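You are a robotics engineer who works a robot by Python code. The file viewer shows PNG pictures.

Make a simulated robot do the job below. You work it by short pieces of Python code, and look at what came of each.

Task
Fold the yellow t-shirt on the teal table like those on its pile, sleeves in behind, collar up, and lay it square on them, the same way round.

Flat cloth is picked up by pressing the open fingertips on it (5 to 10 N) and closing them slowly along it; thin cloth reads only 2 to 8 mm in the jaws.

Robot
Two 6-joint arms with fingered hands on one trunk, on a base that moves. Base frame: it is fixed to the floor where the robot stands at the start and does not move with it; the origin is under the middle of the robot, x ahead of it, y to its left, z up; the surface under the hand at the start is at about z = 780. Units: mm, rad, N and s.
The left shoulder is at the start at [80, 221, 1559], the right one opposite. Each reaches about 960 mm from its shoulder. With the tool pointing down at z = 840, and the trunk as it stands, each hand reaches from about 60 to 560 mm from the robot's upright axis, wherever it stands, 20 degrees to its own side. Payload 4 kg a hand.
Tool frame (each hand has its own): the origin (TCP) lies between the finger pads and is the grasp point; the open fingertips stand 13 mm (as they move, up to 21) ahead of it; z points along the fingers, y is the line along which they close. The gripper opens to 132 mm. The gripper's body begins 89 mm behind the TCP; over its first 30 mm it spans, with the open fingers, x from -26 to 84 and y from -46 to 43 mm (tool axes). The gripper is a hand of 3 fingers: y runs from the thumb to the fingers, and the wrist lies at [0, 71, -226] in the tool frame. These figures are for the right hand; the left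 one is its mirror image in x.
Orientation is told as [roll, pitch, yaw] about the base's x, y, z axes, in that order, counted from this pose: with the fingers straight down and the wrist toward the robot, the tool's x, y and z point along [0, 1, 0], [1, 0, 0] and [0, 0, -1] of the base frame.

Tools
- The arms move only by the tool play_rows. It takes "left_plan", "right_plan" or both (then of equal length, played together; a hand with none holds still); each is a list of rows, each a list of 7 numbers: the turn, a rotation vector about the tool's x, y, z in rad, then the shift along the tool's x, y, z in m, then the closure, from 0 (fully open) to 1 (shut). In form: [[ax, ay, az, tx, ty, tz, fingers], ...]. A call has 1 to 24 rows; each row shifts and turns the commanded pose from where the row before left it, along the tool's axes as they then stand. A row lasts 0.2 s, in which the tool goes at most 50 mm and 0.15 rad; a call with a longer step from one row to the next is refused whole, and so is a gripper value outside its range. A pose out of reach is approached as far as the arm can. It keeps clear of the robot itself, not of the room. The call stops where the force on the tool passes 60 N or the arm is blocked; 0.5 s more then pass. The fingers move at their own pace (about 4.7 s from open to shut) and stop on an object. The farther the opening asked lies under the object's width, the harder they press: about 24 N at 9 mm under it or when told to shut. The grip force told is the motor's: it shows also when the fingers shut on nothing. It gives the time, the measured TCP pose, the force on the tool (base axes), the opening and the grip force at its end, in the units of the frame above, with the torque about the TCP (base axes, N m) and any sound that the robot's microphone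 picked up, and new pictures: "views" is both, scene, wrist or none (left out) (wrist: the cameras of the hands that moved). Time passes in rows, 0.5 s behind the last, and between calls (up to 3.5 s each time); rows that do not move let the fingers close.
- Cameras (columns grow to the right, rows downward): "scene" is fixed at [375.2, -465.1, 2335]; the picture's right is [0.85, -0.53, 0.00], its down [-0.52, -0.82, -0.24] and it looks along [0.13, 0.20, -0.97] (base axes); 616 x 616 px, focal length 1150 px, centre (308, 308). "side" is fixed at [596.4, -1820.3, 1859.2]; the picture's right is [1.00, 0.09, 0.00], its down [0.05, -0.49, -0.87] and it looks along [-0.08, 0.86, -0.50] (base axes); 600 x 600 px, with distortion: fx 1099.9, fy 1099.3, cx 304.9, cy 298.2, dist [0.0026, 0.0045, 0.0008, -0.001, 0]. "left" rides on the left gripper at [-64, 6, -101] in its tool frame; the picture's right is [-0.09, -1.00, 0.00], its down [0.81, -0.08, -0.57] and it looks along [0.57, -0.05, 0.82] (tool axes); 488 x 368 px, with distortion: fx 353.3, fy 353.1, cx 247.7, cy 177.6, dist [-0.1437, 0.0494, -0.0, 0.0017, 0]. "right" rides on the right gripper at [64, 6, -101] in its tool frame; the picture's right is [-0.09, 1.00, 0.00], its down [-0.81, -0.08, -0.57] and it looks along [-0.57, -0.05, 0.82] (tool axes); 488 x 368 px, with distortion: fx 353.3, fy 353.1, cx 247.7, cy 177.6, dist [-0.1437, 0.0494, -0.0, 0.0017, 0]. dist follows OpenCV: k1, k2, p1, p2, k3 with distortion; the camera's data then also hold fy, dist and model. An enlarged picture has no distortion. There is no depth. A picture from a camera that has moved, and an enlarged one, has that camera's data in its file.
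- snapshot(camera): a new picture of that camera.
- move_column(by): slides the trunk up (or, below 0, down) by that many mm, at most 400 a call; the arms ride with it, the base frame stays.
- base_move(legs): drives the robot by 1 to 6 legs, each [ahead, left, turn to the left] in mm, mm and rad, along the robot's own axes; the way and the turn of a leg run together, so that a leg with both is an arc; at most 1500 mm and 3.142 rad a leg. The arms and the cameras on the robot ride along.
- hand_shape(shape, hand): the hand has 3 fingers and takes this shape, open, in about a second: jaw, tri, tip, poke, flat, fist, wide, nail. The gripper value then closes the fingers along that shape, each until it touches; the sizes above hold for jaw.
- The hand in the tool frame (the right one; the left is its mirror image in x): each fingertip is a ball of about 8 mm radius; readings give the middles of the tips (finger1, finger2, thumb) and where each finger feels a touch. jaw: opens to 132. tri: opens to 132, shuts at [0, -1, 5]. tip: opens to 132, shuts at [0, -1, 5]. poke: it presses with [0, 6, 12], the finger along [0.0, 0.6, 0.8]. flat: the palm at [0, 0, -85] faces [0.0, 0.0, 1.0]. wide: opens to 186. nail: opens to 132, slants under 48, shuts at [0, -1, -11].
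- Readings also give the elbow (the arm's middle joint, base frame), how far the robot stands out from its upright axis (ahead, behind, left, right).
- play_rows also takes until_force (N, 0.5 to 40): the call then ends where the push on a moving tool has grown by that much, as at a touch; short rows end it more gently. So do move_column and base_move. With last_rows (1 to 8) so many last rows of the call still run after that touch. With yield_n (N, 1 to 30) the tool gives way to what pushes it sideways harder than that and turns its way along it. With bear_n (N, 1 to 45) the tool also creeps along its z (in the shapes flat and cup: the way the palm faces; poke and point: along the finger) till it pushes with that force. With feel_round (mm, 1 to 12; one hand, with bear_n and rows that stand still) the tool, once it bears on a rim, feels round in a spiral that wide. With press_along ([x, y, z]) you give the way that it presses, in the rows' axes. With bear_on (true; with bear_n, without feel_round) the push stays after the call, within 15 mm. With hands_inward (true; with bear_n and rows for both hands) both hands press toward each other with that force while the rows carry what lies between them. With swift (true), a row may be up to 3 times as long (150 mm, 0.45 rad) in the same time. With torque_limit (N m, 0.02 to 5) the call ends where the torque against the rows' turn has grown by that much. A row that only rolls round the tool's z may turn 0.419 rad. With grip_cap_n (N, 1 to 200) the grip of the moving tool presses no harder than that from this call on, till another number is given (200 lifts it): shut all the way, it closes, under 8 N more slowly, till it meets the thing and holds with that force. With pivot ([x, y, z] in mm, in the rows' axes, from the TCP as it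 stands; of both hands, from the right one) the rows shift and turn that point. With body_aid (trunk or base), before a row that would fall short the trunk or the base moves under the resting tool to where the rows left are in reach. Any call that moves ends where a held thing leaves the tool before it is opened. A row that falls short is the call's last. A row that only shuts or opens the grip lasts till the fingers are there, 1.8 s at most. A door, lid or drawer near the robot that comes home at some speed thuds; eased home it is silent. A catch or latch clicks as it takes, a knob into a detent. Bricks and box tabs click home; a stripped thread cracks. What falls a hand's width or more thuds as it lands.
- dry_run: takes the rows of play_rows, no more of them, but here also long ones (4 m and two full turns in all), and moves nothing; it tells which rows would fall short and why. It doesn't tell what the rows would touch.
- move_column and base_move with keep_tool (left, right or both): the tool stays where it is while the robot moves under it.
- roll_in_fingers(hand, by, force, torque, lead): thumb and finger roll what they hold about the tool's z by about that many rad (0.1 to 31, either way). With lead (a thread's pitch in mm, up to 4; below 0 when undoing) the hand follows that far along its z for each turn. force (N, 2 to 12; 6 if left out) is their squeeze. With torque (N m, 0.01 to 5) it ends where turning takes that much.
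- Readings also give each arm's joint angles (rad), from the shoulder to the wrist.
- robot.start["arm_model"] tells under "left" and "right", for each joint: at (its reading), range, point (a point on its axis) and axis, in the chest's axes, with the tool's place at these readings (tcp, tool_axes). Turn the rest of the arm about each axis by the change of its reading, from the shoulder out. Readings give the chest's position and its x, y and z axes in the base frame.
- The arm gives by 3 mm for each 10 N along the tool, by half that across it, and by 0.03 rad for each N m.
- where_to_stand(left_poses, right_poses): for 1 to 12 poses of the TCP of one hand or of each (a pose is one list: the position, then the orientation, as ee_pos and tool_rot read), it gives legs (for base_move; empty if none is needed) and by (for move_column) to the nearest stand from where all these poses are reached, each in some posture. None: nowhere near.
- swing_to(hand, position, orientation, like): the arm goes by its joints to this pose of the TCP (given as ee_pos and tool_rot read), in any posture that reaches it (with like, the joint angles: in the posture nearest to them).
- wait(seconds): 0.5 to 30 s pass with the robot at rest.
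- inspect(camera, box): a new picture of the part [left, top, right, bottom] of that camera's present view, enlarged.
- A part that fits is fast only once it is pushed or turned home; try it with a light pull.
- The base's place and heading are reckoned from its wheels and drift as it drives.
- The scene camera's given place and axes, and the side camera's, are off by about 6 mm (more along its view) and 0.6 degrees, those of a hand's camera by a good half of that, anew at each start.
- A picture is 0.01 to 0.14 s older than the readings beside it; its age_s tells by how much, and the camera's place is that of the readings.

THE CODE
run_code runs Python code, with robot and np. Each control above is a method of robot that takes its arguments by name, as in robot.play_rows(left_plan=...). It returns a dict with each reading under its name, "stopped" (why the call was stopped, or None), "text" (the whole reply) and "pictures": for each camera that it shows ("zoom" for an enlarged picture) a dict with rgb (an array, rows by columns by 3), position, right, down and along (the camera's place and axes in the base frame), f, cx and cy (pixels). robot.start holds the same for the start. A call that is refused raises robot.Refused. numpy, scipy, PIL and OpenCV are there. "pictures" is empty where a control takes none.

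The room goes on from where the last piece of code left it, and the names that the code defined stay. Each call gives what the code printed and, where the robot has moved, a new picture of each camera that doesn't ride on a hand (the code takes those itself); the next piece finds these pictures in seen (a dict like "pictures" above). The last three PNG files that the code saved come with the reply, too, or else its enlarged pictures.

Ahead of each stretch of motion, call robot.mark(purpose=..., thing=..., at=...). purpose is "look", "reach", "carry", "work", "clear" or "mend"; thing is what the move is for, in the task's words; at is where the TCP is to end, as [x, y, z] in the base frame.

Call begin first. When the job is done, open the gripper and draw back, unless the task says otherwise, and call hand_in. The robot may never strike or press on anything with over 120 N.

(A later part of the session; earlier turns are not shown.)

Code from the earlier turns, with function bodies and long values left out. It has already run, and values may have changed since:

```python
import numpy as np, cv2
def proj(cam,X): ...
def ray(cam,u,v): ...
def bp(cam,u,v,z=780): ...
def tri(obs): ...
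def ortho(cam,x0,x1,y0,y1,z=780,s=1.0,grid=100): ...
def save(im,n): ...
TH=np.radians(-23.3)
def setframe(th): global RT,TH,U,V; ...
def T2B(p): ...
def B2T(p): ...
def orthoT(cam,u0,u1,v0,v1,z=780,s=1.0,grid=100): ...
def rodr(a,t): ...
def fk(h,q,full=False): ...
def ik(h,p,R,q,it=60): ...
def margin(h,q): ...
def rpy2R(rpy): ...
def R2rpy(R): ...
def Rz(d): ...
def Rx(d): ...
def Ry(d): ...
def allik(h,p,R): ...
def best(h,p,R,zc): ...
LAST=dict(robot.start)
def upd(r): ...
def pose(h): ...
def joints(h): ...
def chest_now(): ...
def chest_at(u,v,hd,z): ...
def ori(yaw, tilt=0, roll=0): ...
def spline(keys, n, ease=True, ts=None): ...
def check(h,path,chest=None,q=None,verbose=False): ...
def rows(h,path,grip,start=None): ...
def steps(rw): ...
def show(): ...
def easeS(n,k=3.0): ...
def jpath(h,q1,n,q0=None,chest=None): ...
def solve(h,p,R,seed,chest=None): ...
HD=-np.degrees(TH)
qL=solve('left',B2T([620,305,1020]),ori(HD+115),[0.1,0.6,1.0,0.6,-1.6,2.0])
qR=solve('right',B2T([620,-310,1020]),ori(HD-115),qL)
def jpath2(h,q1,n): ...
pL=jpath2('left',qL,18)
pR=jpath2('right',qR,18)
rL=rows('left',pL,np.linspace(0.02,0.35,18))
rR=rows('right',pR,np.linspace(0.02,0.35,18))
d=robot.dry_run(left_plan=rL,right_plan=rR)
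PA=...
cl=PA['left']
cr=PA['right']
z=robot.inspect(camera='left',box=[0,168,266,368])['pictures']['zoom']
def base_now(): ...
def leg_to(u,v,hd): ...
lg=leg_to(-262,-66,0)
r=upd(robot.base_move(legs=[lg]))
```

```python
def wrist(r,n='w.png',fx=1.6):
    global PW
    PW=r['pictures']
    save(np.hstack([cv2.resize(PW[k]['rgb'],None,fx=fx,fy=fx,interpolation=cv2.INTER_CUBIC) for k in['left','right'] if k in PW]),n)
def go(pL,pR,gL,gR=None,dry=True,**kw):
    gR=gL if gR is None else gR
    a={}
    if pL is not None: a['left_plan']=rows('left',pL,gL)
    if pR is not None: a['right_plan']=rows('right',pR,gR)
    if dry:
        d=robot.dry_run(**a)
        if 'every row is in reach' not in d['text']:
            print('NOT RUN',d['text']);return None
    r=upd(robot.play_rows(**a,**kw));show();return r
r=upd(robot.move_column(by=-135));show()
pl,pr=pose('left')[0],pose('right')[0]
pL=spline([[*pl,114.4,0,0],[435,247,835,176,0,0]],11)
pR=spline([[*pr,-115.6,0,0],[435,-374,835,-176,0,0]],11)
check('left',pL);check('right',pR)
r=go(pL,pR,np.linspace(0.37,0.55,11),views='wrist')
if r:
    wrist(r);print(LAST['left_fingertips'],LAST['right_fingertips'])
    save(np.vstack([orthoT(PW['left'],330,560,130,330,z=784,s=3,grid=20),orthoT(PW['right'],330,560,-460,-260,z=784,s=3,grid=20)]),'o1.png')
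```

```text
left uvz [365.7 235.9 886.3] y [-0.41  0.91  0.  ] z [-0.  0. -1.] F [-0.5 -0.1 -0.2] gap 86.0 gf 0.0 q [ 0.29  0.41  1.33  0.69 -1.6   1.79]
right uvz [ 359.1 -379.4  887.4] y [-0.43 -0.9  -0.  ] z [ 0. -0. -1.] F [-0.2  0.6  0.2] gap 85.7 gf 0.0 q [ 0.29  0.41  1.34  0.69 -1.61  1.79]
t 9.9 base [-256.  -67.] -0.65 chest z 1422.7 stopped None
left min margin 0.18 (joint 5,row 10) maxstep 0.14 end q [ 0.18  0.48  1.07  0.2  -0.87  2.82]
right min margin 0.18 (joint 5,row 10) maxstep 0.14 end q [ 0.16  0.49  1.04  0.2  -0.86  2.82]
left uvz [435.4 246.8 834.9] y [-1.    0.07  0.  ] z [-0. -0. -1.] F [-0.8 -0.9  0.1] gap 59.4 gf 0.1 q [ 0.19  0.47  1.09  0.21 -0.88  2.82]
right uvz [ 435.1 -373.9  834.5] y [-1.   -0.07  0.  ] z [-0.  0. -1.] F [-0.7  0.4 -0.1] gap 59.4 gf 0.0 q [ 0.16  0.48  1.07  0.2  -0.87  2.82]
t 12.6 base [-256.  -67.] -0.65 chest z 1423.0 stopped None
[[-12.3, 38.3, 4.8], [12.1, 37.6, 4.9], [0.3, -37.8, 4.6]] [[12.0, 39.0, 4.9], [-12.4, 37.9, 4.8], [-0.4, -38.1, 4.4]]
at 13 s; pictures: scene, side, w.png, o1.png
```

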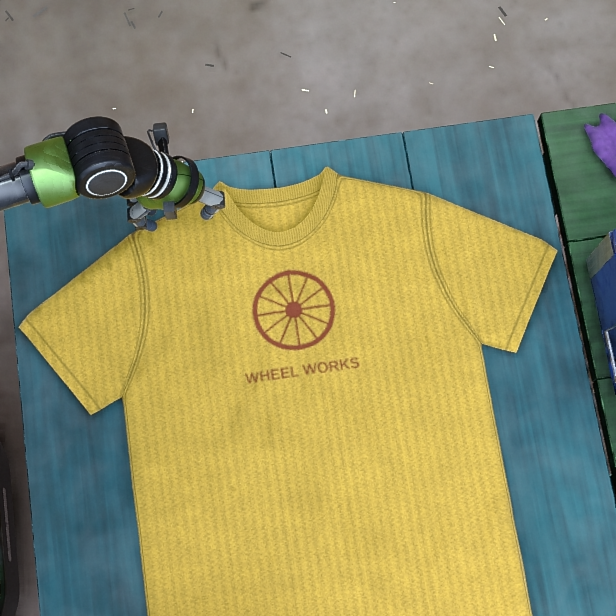

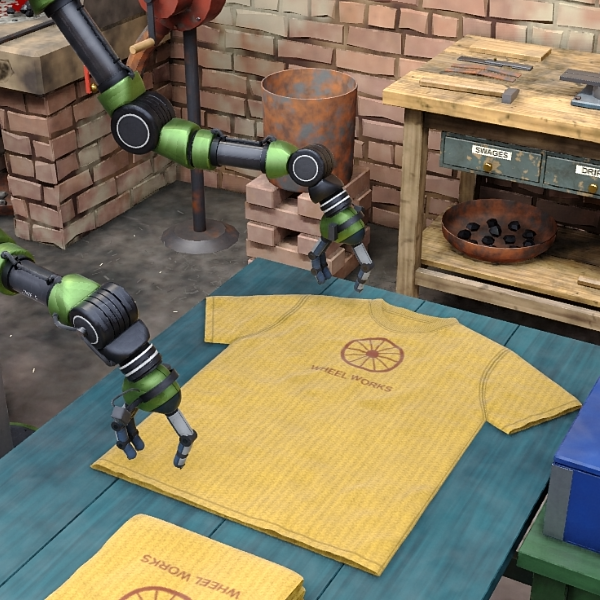

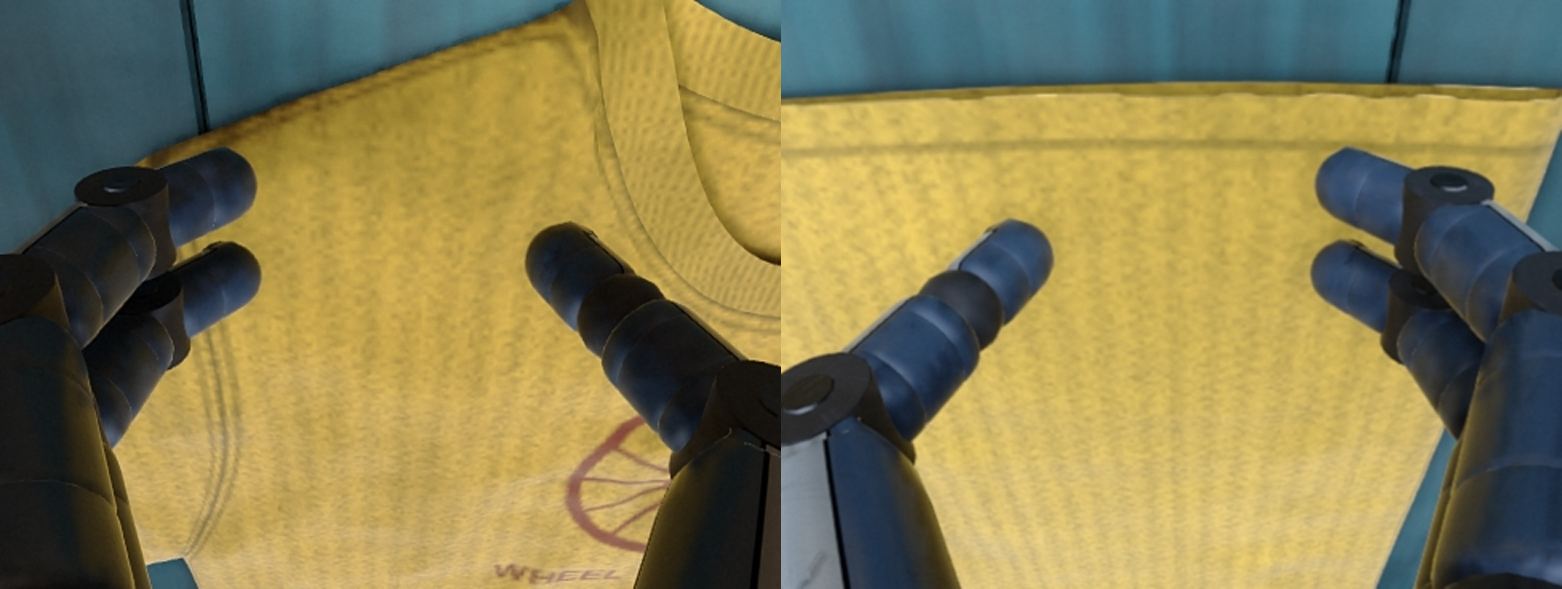

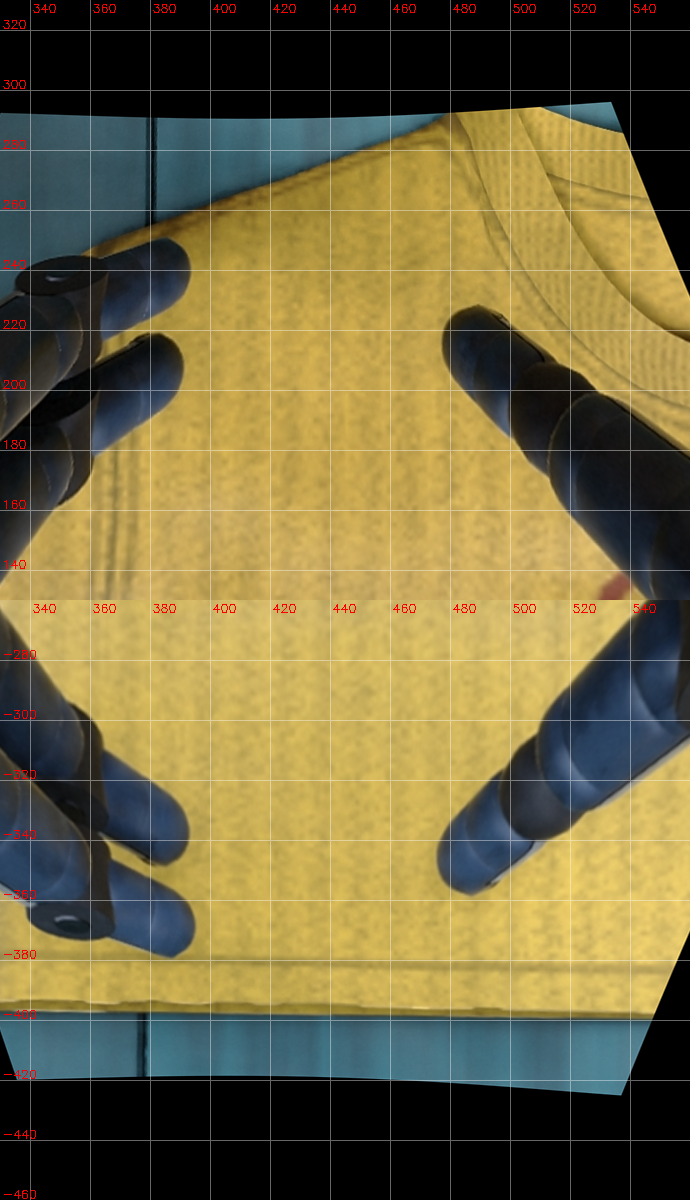

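```python
pl,pr=pose('left')[0],pose('right')[0]
pL=spline([[*pl,176,0,0],[436,239,799,176,0,0]],4)
pR=spline([[*pr,-176,0,0],[435,-371,799,-176,0,0]],4)
r=go(pL,pR,0.55)
still=lambda g:[[0,0,0,0,0,0,float(x)] for x in np.atleast_1d(g)]
r=upd(robot.play_rows(left_plan=still([0.55]*5),right_plan=still([0.55]*5),bear_n=7,views='wrist'));show();print(r['text']);wrist(r)
```

```text
left uvz [435.3 239.1 798.4] y [-1.    0.07 -0.  ] z [ 0.  0. -1.] F [0.1 0.  0.2] gap 59.4 gf 0.1 q [ 0.17  0.49  0.95  0.21 -0.76  2.81]
right uvz [ 434.5 -370.9  798.8] y [-1.   -0.07  0.  ] z [-0. -0. -1.] F [-0.3  0.2  0.1] gap 59.4 gf 0.0 q [ 0.16  0.5   0.92  0.22 -0.76  2.79]
t 13.9 base [-256.  -67.] -0.65 chest z 1423.0 stopped None
left uvz [436.2 239.1 795.2] y [-1.    0.07  0.  ] z [-0.  0. -1.] F [-1.6  0.4  7.5] gap 59.6 gf 0.1 q [ 0.17  0.5   0.91  0.22 -0.74  2.8 ]
right uvz [ 435.  -370.9  795.7] y [-1.   -0.07  0.  ] z [-0. -0. -1.] F [-1.7 -0.2  9. ] gap 59.4 gf 0.1 q [ 0.16  0.52  0.89  0.22 -0.74  2.79]
t 15.6 base [-256.  -67.] -0.65 chest z 1423.1 stopped None
t: 15.6
left_ee_pos: [495.2, 47.1, 795.2]
left_tool_rot: [-0.003, -0.004, 2.663]
left_contact_force: [-1.3, 1.0, 7.5]
left_mean force: [-0.95, 0.64, 4.99]
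left_wrist_torque: [0.03, 0.23, 0.01]
left_finger_gap: 59.6
left_finger_force: 0.1
left_shape: jaw
left_fingertips: [[-12.3, 38.3, 4.8], [11.1, 39.1, 5.0], [0.7, -39.2, 4.2]]
left_joint angles: [0.169, 0.503, 0.0, 0.911, 0.215, -0.742, 2.801]
left_elbow: [109.0, 160.0, 1113.0]
right_ee_pos: [252.8, -512.7, 795.7]
right_tool_rot: [0.0, -0.004, 2.806]
right_contact_force: [-1.6, 0.5, 9.0]
right_mean force: [-0.88, 0.33, 5.6]
right_wrist_torque: [0.09, 0.17, 0.01]
right_finger_gap: 59.4
right_finger_force: 0.1
right_shape: jaw
right_fingertips: [[12.0, 39.0, 4.9], [-12.4, 37.9, 4.8], [-0.4, -39.2, 3.6]]
right_joint angles: [0.155, 0.518, 0.0, 0.887, 0.225, -0.737, 2.789]
right_elbow: [-93.0, -310.0, 1116.0]
left joints allow a turn about the tool's z of: [1.047, 0.0]
right joints allow a turn about the tool's z of: [0.0, -0.873]
trunk travel left (down, up): [-676.0, 164.0]
robot x, y, heading: [-261.6, 39.7, -0.418]
stands out: [770.0, 290.0, 400.0, 390.0]
chest position: [-258.6, 42.0, 1423.1]
chest axes: [[0.9145, -0.4046, -0.0014], [0.4046, 0.9145, -0.0001], [0.0013, -0.0004, 1.0]]
at 16 s; pictures: scene, side, w.png
```

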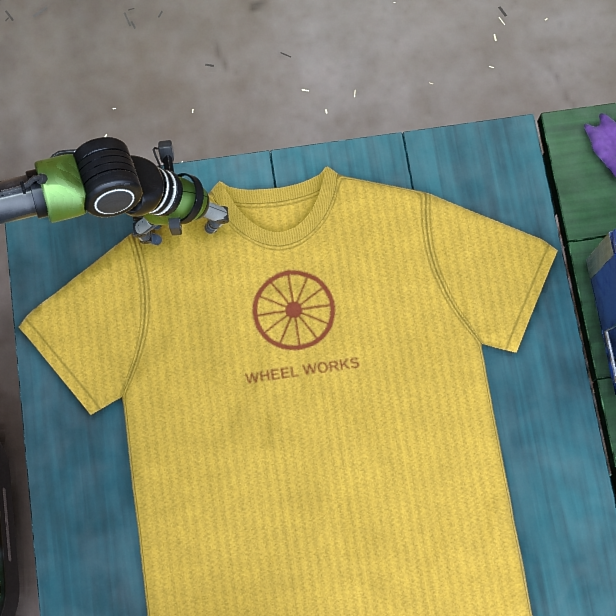

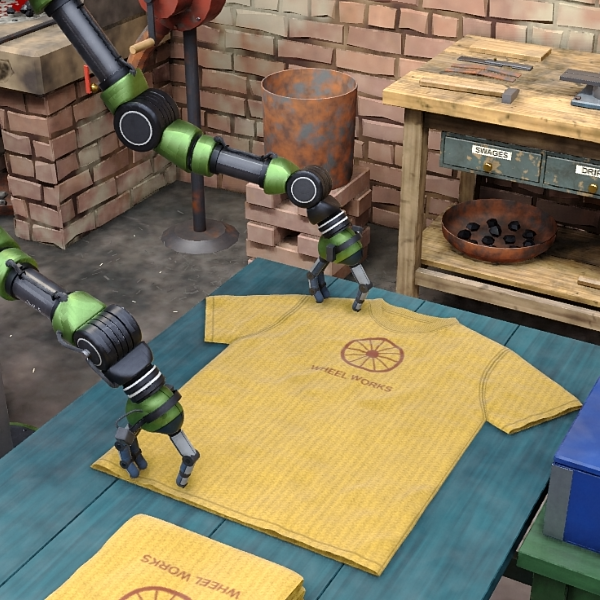

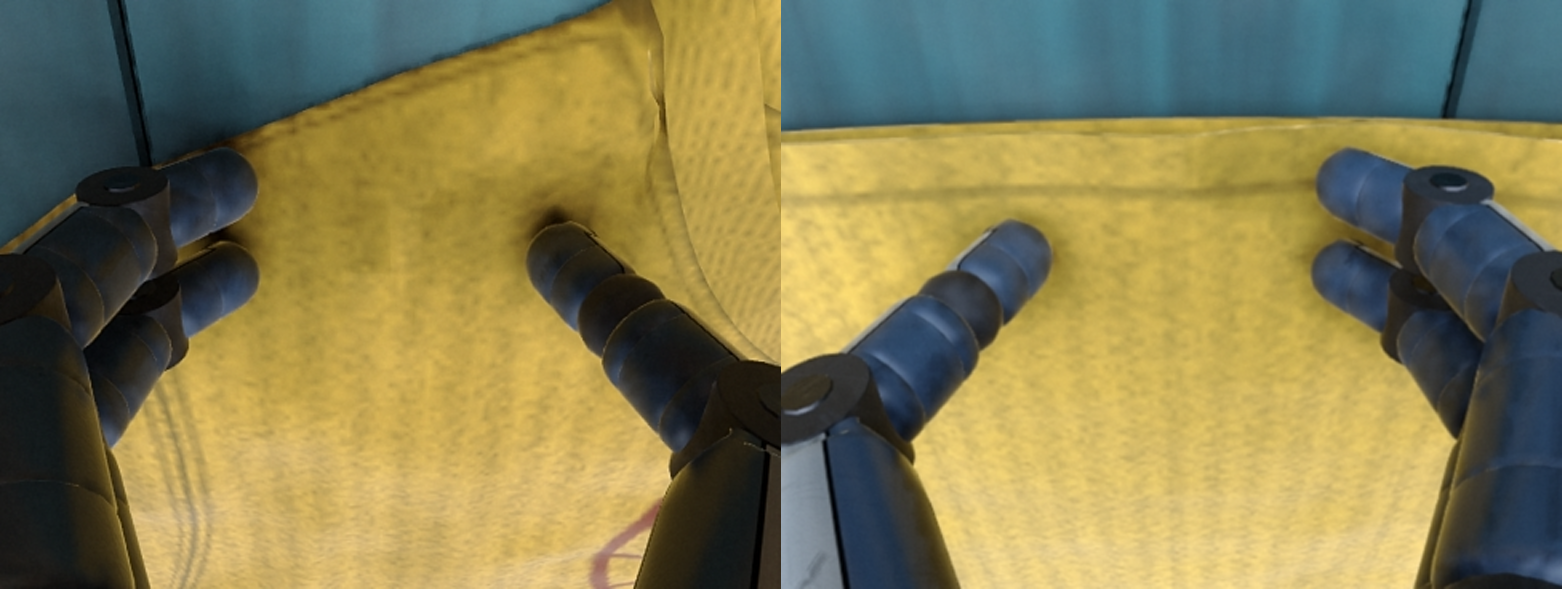

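```python
g=np.r_[np.linspace(0.58,1,15),1,1]
r=upd(robot.play_rows(left_plan=still(g),right_plan=still(g),bear_n=7,views='wrist'));show();wrist(r)
print([l for l in r['text'].split('\n') if 'touch' in l or 'tips' in l or 'feel' in l])
z=robot.inspect(camera='side',box=[90,420,220,520])['pictures']['zoom'];save(z['rgb'],'z.png')
```

```text
left uvz [436.7 239.5 792.7] y [-1.    0.07 -0.  ] z [ 0.    0.01 -1.  ] F [-0.1  0.3  5.9] gap 10.9 gf 24.5 q [ 0.17  0.5   0.91  0.22 -0.73  2.8 ]
right uvz [ 435.2 -370.7  793.2] y [-1.   -0.07  0.  ] z [ 0.  0. -1.] F [-1.6  0.2  7.9] gap 8.7 gf 23.5 q [ 0.16  0.52  0.88  0.23 -0.73  2.79]
t 22.0 base [-256.  -67.] -0.65 chest z 1423.1 stopped None
['left_fingertips: [[-11.8, 7.6, 2.3], [12.1, 9.1, 2.9], [-0.1, -9.2, 2.4]]', 'right_fingertips: [[11.8, 6.8, 3.5], [-12.4, 7.2, 2.6], [-0.3, -7.2, 0.6]]']
at 22 s; pictures: scene, side, w.png, z.png
```

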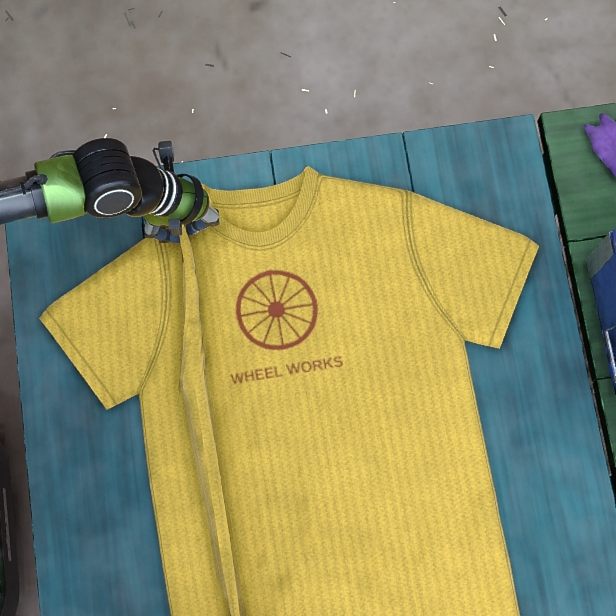

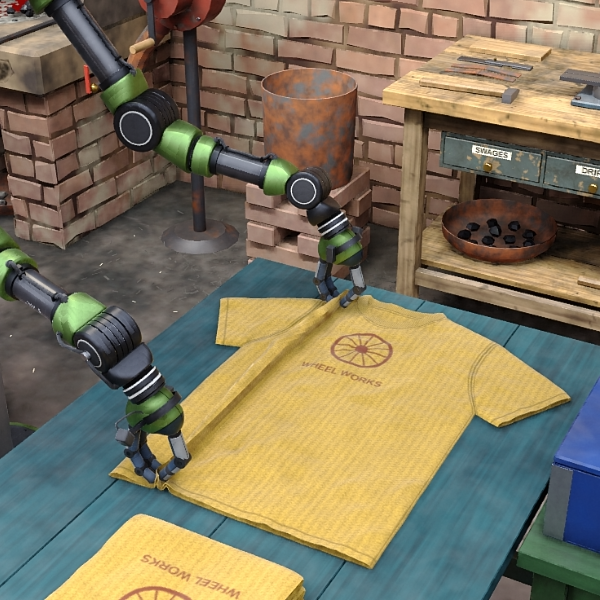

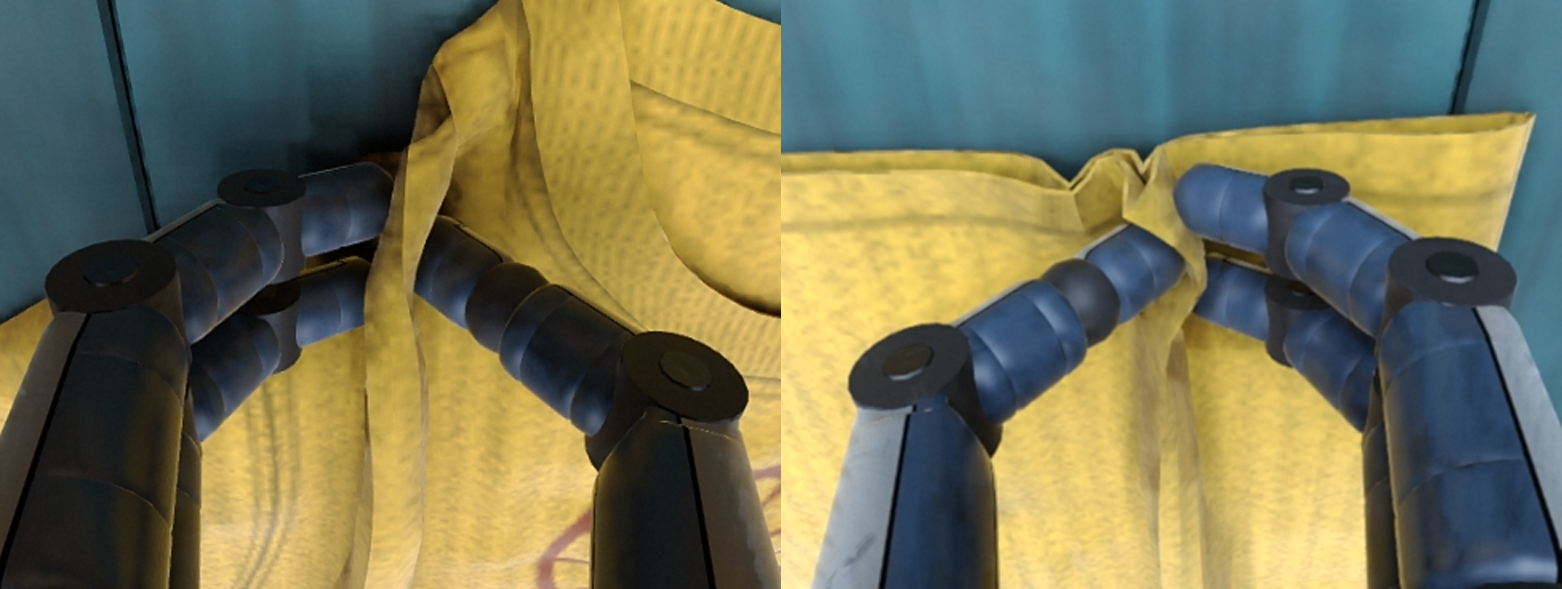

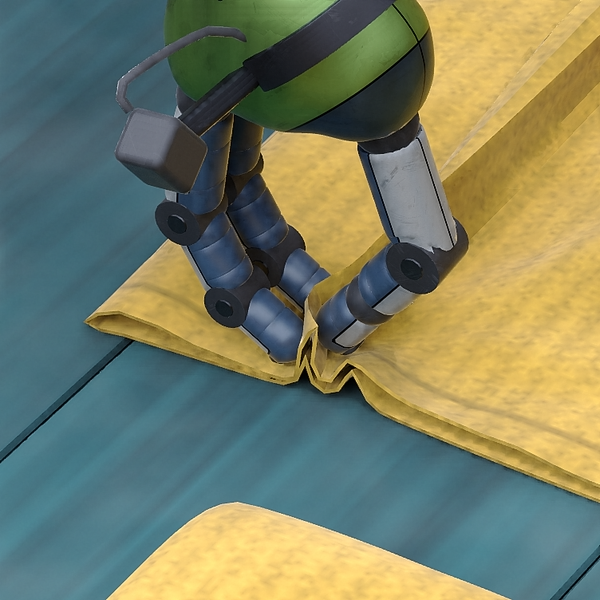

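```python
robot.mark(purpose='work',thing='yellow t-shirt: lift by the first fold line to turn it face down',at=T2B([225,239,1290]).tolist())
r=upd(robot.move_column(by=160));show()
z=robot.inspect(camera='side',box=[60,280,300,520])['pictures']['zoom'];save(z['rgb'],'z.png')
pl,pr=pose('left')[0],pose('right')[0]
for yaw,t in [(176,0),(170,10),(168,12),(165,12)]:
    pL=spline([[*pl,176,0,0],[225,pl[1],1288,yaw,t,0]],20)
    pR=spline([[*pr,-176,0,0],[225,pr[1],1288,-yaw,t,0]],20)
    check('left',pL);check('right',pR)
```

```text
left uvz [436.1 239.1 947.5] y [-1.    0.07 -0.  ] z [ 0.  0. -1.] F [-0.3 -0.7 -0.5] gap 10.6 gf 23.8 q [ 0.17  0.5   0.9   0.22 -0.72  2.79]
right uvz [ 435.1 -371.1  949. ] y [-1.   -0.07  0.  ] z [-0. -0. -1.] F [-0.1  0.7 -0.7] gap 8.1 gf 24.4 q [ 0.16  0.51  0.88  0.23 -0.72  2.78]
t 24.9 base [-256.  -67.] -0.65 chest z 1583.3 stopped None
left min margin 0.03 (joint 5,row 19) maxstep 0.13 end q [ 0.27  0.28  2.35  0.22 -1.95  2.97]
right min margin 0.04 (joint 5,row 19) maxstep 0.14 end q [ 0.26  0.29  2.34  0.23 -1.95  2.97]
left min margin 0.12 (joint 2,row 19) maxstep 0.14 end q [ 0.32  0.17  2.45  0.35 -1.79  2.87]
right min margin 0.14 (joint 5,row 19) maxstep 0.14 end q [ 0.31  0.18  2.43  0.36 -1.78  2.87]
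left min margin 0.11 (joint 2,row 19) maxstep 0.14 end q [ 0.34  0.15  2.46  0.39 -1.76  2.84]
right min margin 0.12 (joint 2,row 19) maxstep 0.14 end q [ 0.33  0.16  2.44  0.4  -1.75  2.83]
left min margin 0.11 (joint 2,row 19) maxstep 0.14 end q [ 0.35  0.16  2.45  0.43 -1.77  2.8 ]
right min margin 0.13 (joint 2,row 19) maxstep 0.14 end q [ 0.34  0.17  2.44  0.44 -1.76  2.79]
at 25 s; pictures: scene, side, z.png
```

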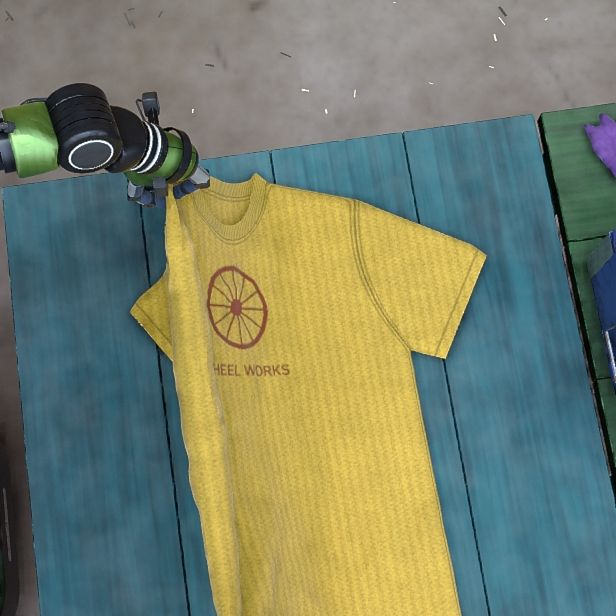

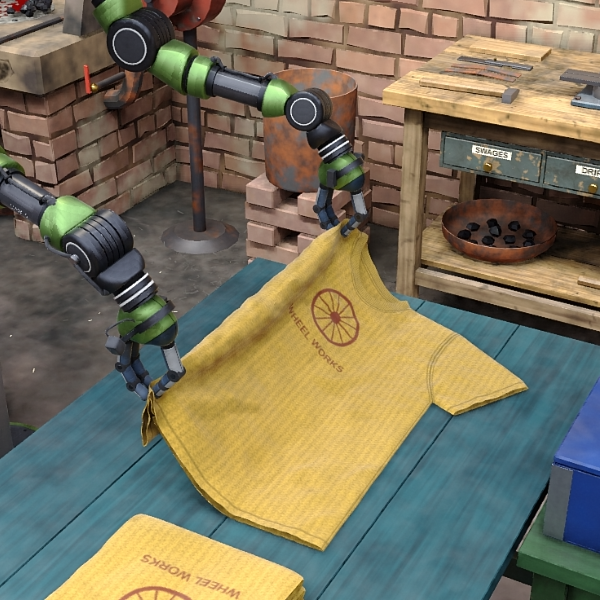

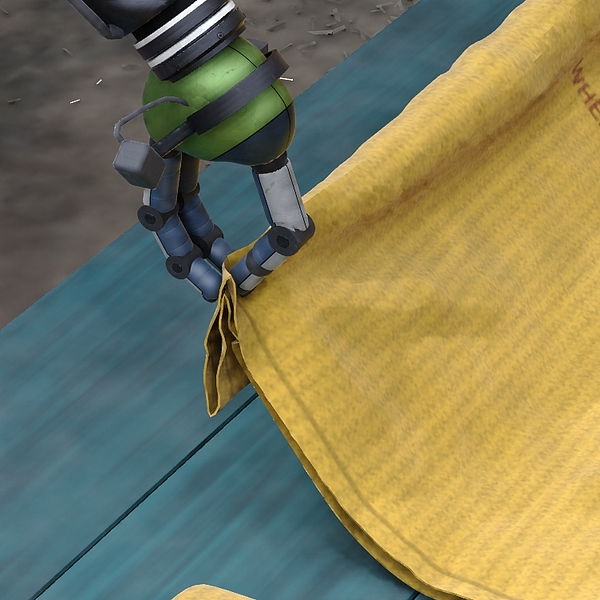

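```python
pl,pr=pose('left')[0],pose('right')[0]
pL=spline([[*pl,176,0,0],[418,pl[1],1050,175,2,0],[325,pl[1],1190,173,6,0],[225,pl[1],1288,170,10,0]],20)
pR=spline([[*pr,-176,0,0],[418,pr[1],1050,-175,2,0],[325,pr[1],1190,-173,6,0],[225,pr[1],1288,-170,10,0]],20)
check('left',pL);check('right',pR)
r=go(pL,pR,1.0,views='wrist')
if r: wrist(r)
```

```text
left min margin 0.12 (joint 2,row 19) maxstep 0.12 end q [ 0.32  0.17  2.45  0.35 -1.79  2.87]
right min margin 0.14 (joint 5,row 19) maxstep 0.12 end q [ 0.31  0.18  2.43  0.36 -1.78  2.87]
left uvz [ 224.2  238.7 1288.5] y [-0.97  0.17 -0.17] z [ 0.17  0.   -0.98] F [-0.7 -0.3 -1. ] gap 10.6 gf 24.8 q [ 0.33  0.17  2.46  0.35 -1.8   2.88]
right uvz [ 222.9 -369.9 1287.6] y [-0.97 -0.17 -0.17] z [ 0.18 -0.   -0.98] F [-0.5  0.7 -0.3] gap 8.1 gf 24.0 q [ 0.31  0.18  2.45  0.36 -1.79  2.87]
t 29.6 base [-256.  -67.] -0.65 chest z 1583.3 stopped None
at 30 s; pictures: scene, side, w.png
```

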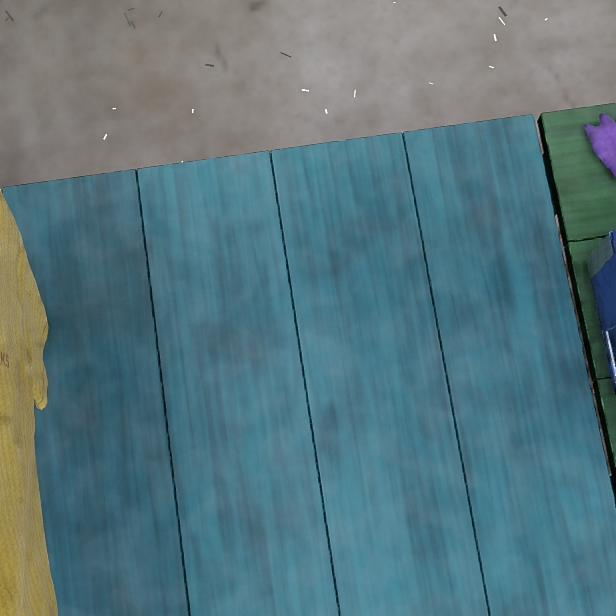

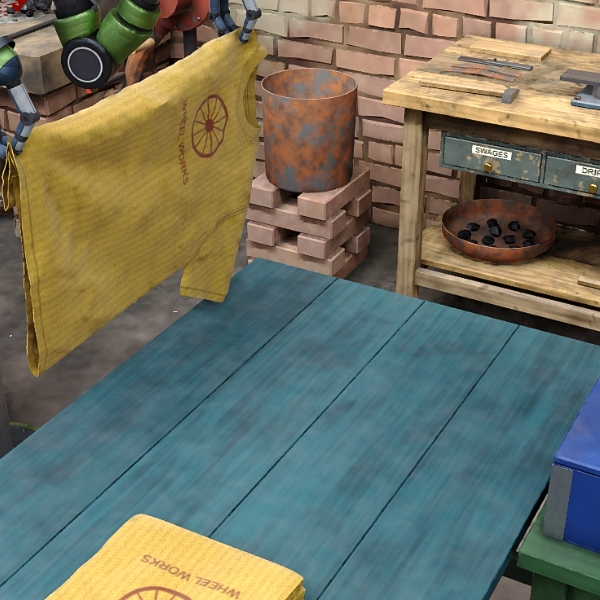

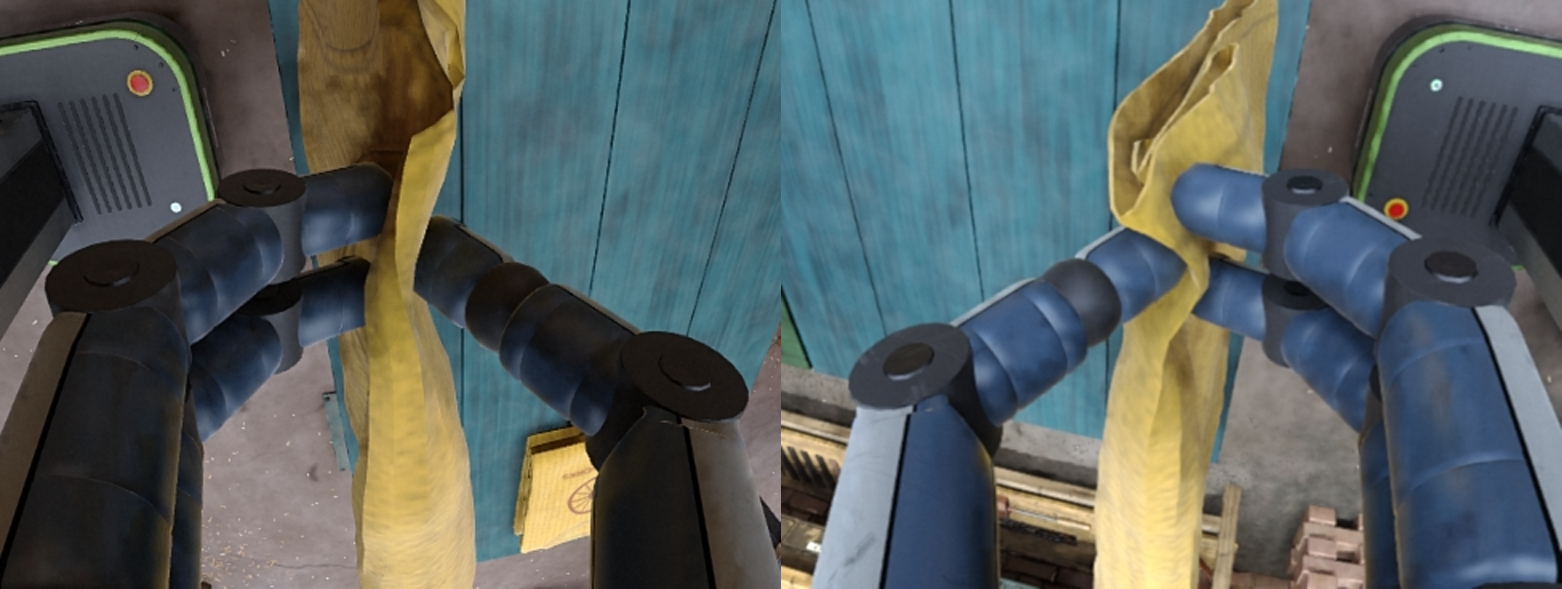

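```python
ZA=robot.inspect(camera='left',box=[170,230,410,368])['pictures']['zoom'];save(cv2.resize(ZA['rgb'],None,fx=2.4,fy=2.4,interpolation=cv2.INTER_CUBIC),'z.png')
ZB=robot.inspect(camera='side',box=[130,180,290,340])['pictures']['zoom'];save(ZB['rgb'],'z2.png')
HIGH=dict(PW)
save(orthoT(ZA,0,900,-1100,-300,z=780,s=1.2,grid=100),'o1.png')
print(ZA['rgb'].shape)
sd=seen['side'];sc=seen['scene']
for px in [(223,302),(181,294),(35,375)]:
    d=B2T(ray(sd,*px));o=B2T(sd['position'])
    print([np.round(o+d*(u-o[0])/d[0]) for u in(215,235,255)])
print(B2T(tri([(sd,223,302),(sc,47,330)])[0]),B2T(tri([(sd,181,294),(sc,42,407)])[0]))
```

```text
(372, 488, 3)
[array([215., 151., 768.]), array([235., 121., 788.]), array([255.,  91., 809.])]
[array([215.,  12., 855.]), array([235., -15., 874.]), array([255., -43., 893.])]
[array([ 215., -384.,  907.]), array([ 235., -404.,  925.]), array([ 255., -424.,  943.])]
[230.31 119.79 787.77] [225.13  -2.53 865.13]
at 32 s; pictures: z.png, z2.png, o1.png
```

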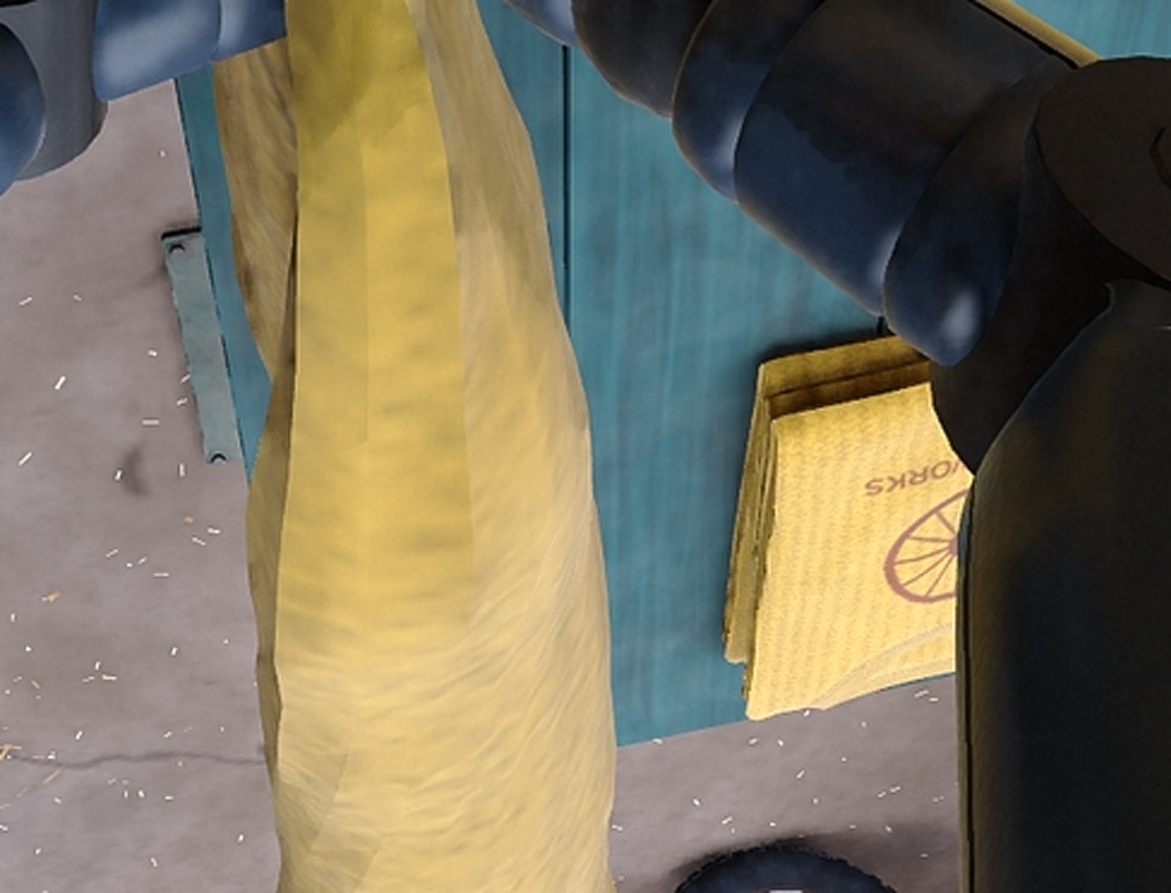

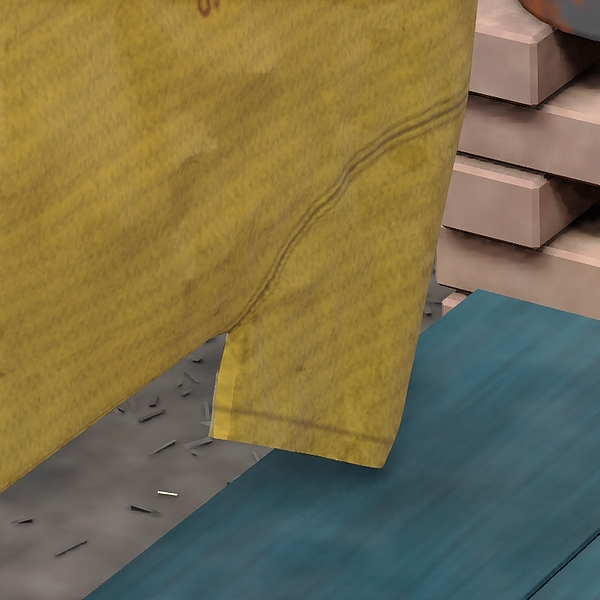

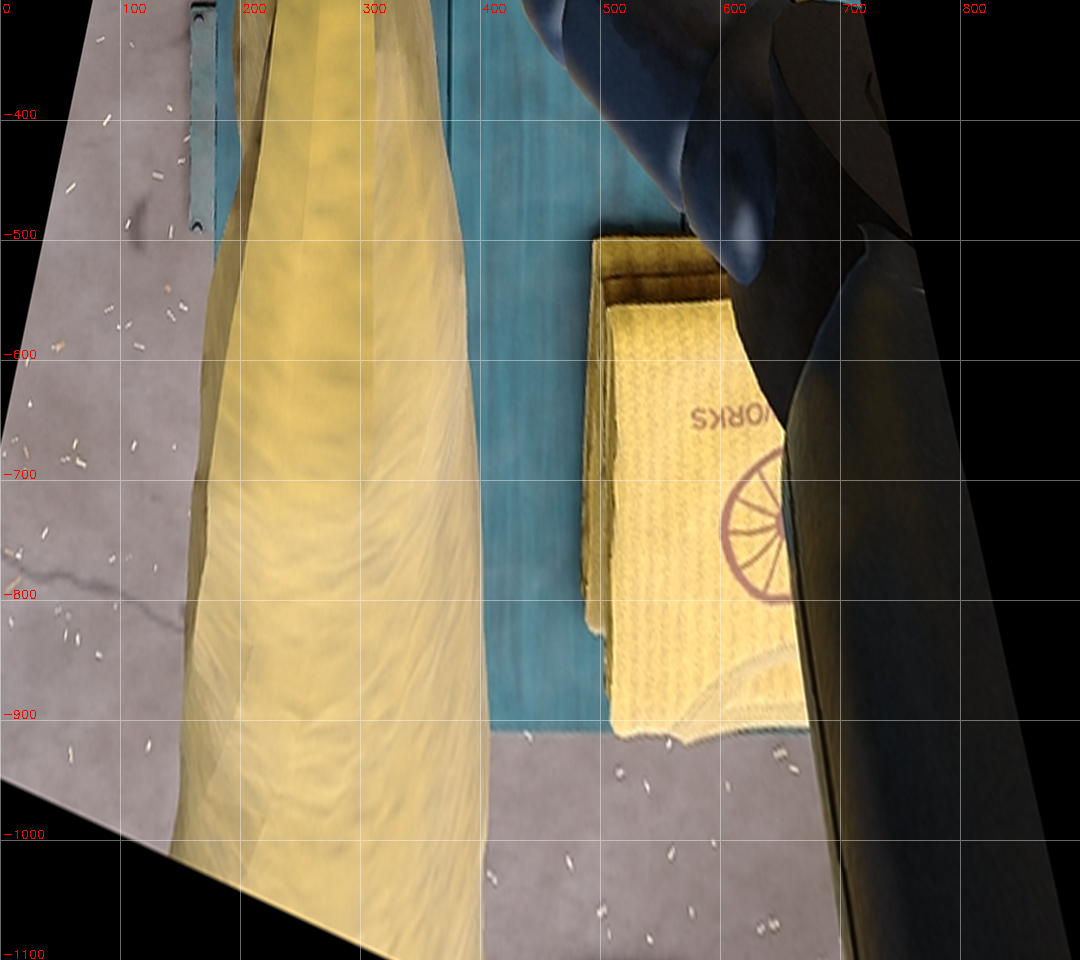

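```python
pl,pr=pose('left')[0],pose('right')[0]
def both(keys,n,vl,vr,ts=None,ease=True):
    return (spline([[k[0],vl,k[1],k[2],k[3],0] for k in keys],n,ts=ts,ease=ease),spline([[k[0],vr,k[1],-k[2],k[3],0] for k in keys],n,ts=ts,ease=ease))
k1=[(224,1288,170,10),(268,1262,170,11),(395,1155,171,13),(525,1022,172,14)]
pL,pR=both(k1,22,239,-371,ts=[0,0.125,0.55,1])
qa=check('left',pL);qb=check('right',pR)
for bu,zc in [(10,1400),(10,1380),(0,1380)]:
    print(bu,zc)
    ch=chest_at(bu,-68,0,zc)
    k2=[(525,1022,172,14),(630,912,174,6),(738,806,176,0)]
    p2L,p2R=both(k2,16,239,-371)
    q=check('left',[pL[-1]]+p2L,ch,qa);check('right',[pR[-1]]+p2R,ch,qb)
    for nm,h,p in [('sleeve','left',(262,115,796)),('hem','right',(372,-372,796)),('sleeve top','left',(482,115,1010)),('sleeve end','left',(705,115,812))]:
        out=[]
        for yaw in [90,120,150,165,176]:
            s=1 if h=='left' else -1
            qq,e=ik(h,ch[1].T@(np.array(p,float)-ch[0]),ori(s*yaw),[0,0.5,1.5,0.3,-1.3,np.radians(yaw)*0.9],it=150)
            out.append('%5.2f(%d)'%(margin(h,qq).min(),margin(h,qq).argmin()) if e<2e-3 else '  --  ')
        print('   ',nm,out)
```

```text
left min margin 0.13 (joint 5,row 0) maxstep 0.13 end q [ 0.17  0.63  0.82  0.41 -0.57  2.59]
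right min margin 0.14 (joint 5,row 0) maxstep 0.14 end q [ 0.15  0.65  0.78  0.43 -0.55  2.56]
10 1400
left min margin 0.18 (joint 5,row 12) maxstep 1.46 end q [ 0.16  0.62  0.8   0.22 -0.75  2.8 ]
right min margin 0.16 (joint 5,row 12) maxstep 1.50 end q [ 0.15  0.61  0.81  0.2  -0.75  2.83]
    sleeve [' 0.31(4)', ' 0.39(2)', ' 0.37(2)', '-0.00(5)', '-0.47(5)']
    hem [' 0.04(4)', ' 0.36(4)', ' 0.57(2)', ' 0.54(2)', ' 0.41(5)']
    sleeve top ['-0.14(4)', ' 0.12(4)', ' 0.23(5)', ' 0.01(5)', '-0.16(5)']
    sleeve end [' 0.48(2)', ' 0.82(4)', ' 0.52(5)', ' 0.16(5)', '-0.12(5)']
10 1380
left min margin 0.17 (joint 5,row 12) maxstep 1.48 end q [ 0.16  0.6   0.9   0.2  -0.83  2.83]
right min margin 0.15 (joint 5,row 12) maxstep 1.53 end q [ 0.15  0.6   0.91  0.19 -0.83  2.85]
    sleeve [' 0.27(4)', ' 0.33(2)', ' 0.30(2)', '-0.01(5)', '-0.46(5)']
    hem ['-0.00(4)', ' 0.32(4)', ' 0.51(2)', ' 0.48(2)', ' 0.39(5)']
    sleeve top ['-0.18(4)', ' 0.07(4)', ' 0.21(5)', ' 0.00(5)', '-0.16(5)']
    sleeve end [' 0.52(4)', ' 0.77(4)', ' 0.49(5)', ' 0.15(5)', '-0.12(5)']
0 1380
left min margin 0.17 (joint 5,row 12) maxstep 1.46 end q [ 0.16  0.64  0.82  0.2  -0.8   2.82]
right min margin 0.15 (joint 5,row 12) maxstep 1.51 end q [ 0.14  0.64  0.83  0.19 -0.8   2.84]
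    sleeve [' 0.26(4)', ' 0.34(2)', ' 0.31(2)', ' 0.01(5)', '-0.42(5)']
    hem [' 0.00(4)', ' 0.33(4)', ' 0.53(2)', ' 0.50(2)', ' 0.37(5)']
    sleeve top ['-0.17(4)', ' 0.07(4)', ' 0.21(5)', ' 0.00(5)', '-0.15(5)']
    sleeve end [' 0.50(2)', ' 0.79(4)', ' 0.50(5)', ' 0.15(5)', '-0.12(5)']
at 32 s; pictures: none, as the robot has not moved
```

```python
robot.mark(purpose='work',thing='yellow t-shirt: lay it face down with the first side folded in',at=T2B([738,239,806]).tolist())
r=go(pL,pR,1.0)
save(orthoT(seen['scene'],100,1000,-400,400,z=784,s=1.1),'o2.png')
```

```text
left uvz [ 525.7  237.3 1022.1] y [-0.96  0.14 -0.24] z [ 0.24 -0.   -0.97] F [ 0.3 -0.3 -0.1] gap 10.6 gf 24.0 q [ 0.17  0.6   0.88  0.4  -0.6   2.6 ]
right uvz [ 526.3 -370.6 1022.7] y [-0.96 -0.14 -0.24] z [ 0.24  0.   -0.97] F [-0.9  0.7 -0.1] gap 8.1 gf 23.9 q [ 0.15  0.62  0.85  0.42 -0.58  2.58]
t 37.0 base [-256.  -67.] -0.65 chest z 1583.3 stopped None
at 37 s; pictures: scene, side, o2.png
```

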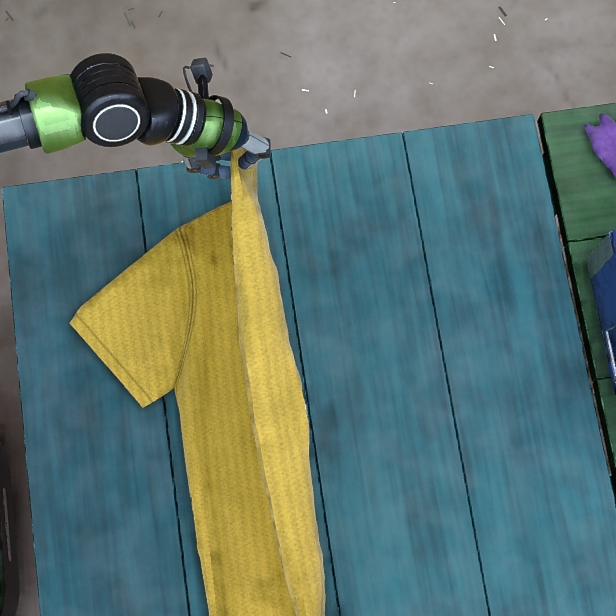

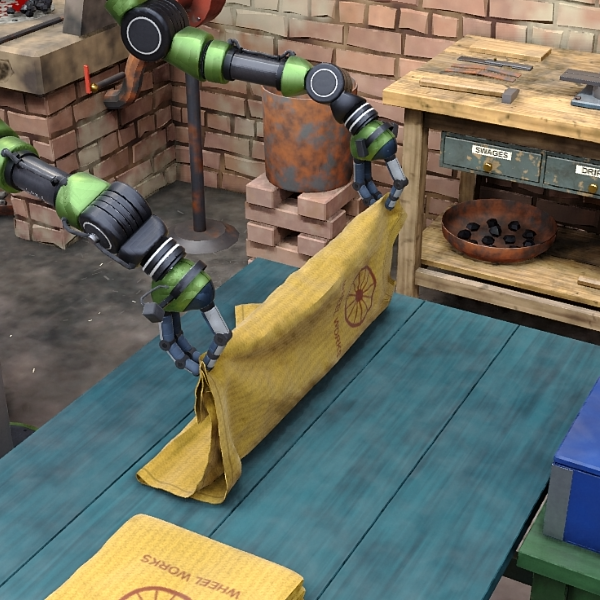

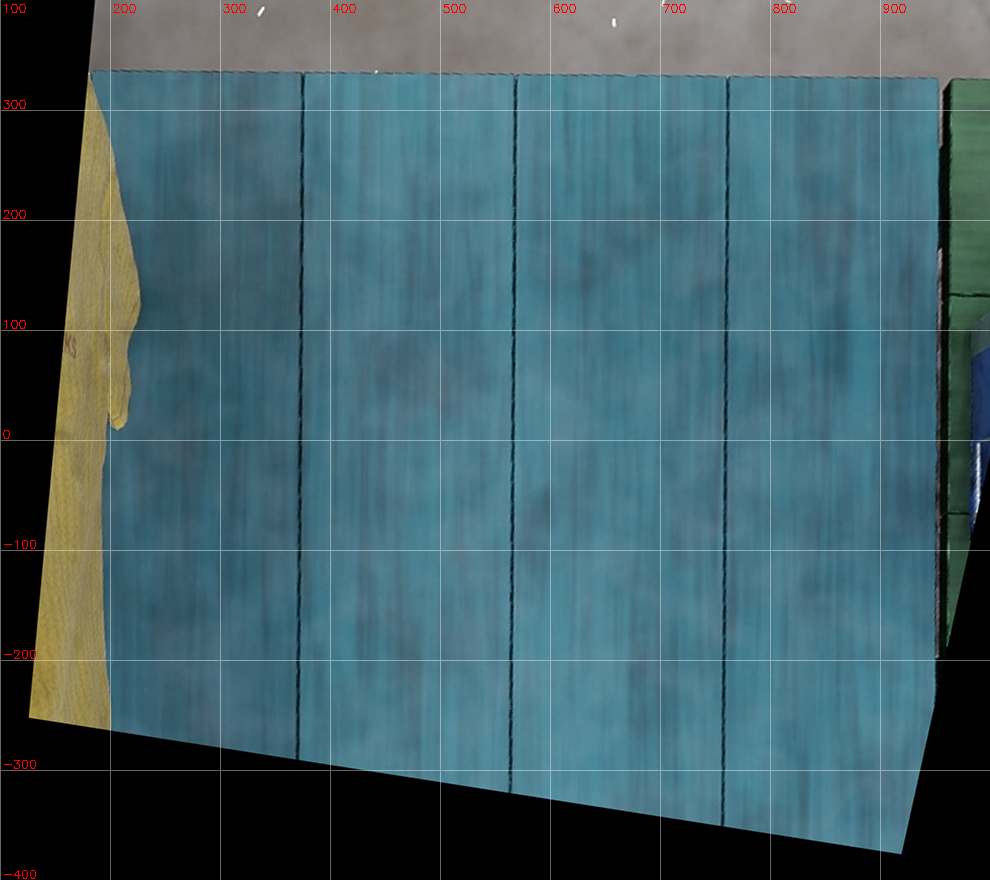

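```python
def snap(c): return robot.snapshot(camera=c)['pictures'][c]
def zoom(c,box): return robot.inspect(camera=c,box=box)['pictures']['zoom']
sc=snap('scene');save(orthoT(sc,150,800,-400,350,z=784,s=1.3,grid=50),'o2.png')
z=zoom('side',[110,340,290,520]);save(z['rgb'],'z.png')
print(B2T(bp(sc,70,323,784)),B2T(bp(seen['side'],136,478,783)))
PW={k:snap(k) for k in['left','right']};wrist({'pictures':PW})
```

```text
[258.01 123.18 784.  ] [ 403.21 -393.27  783.  ]
at 37 s; pictures: o2.png, z.png, w.png
```

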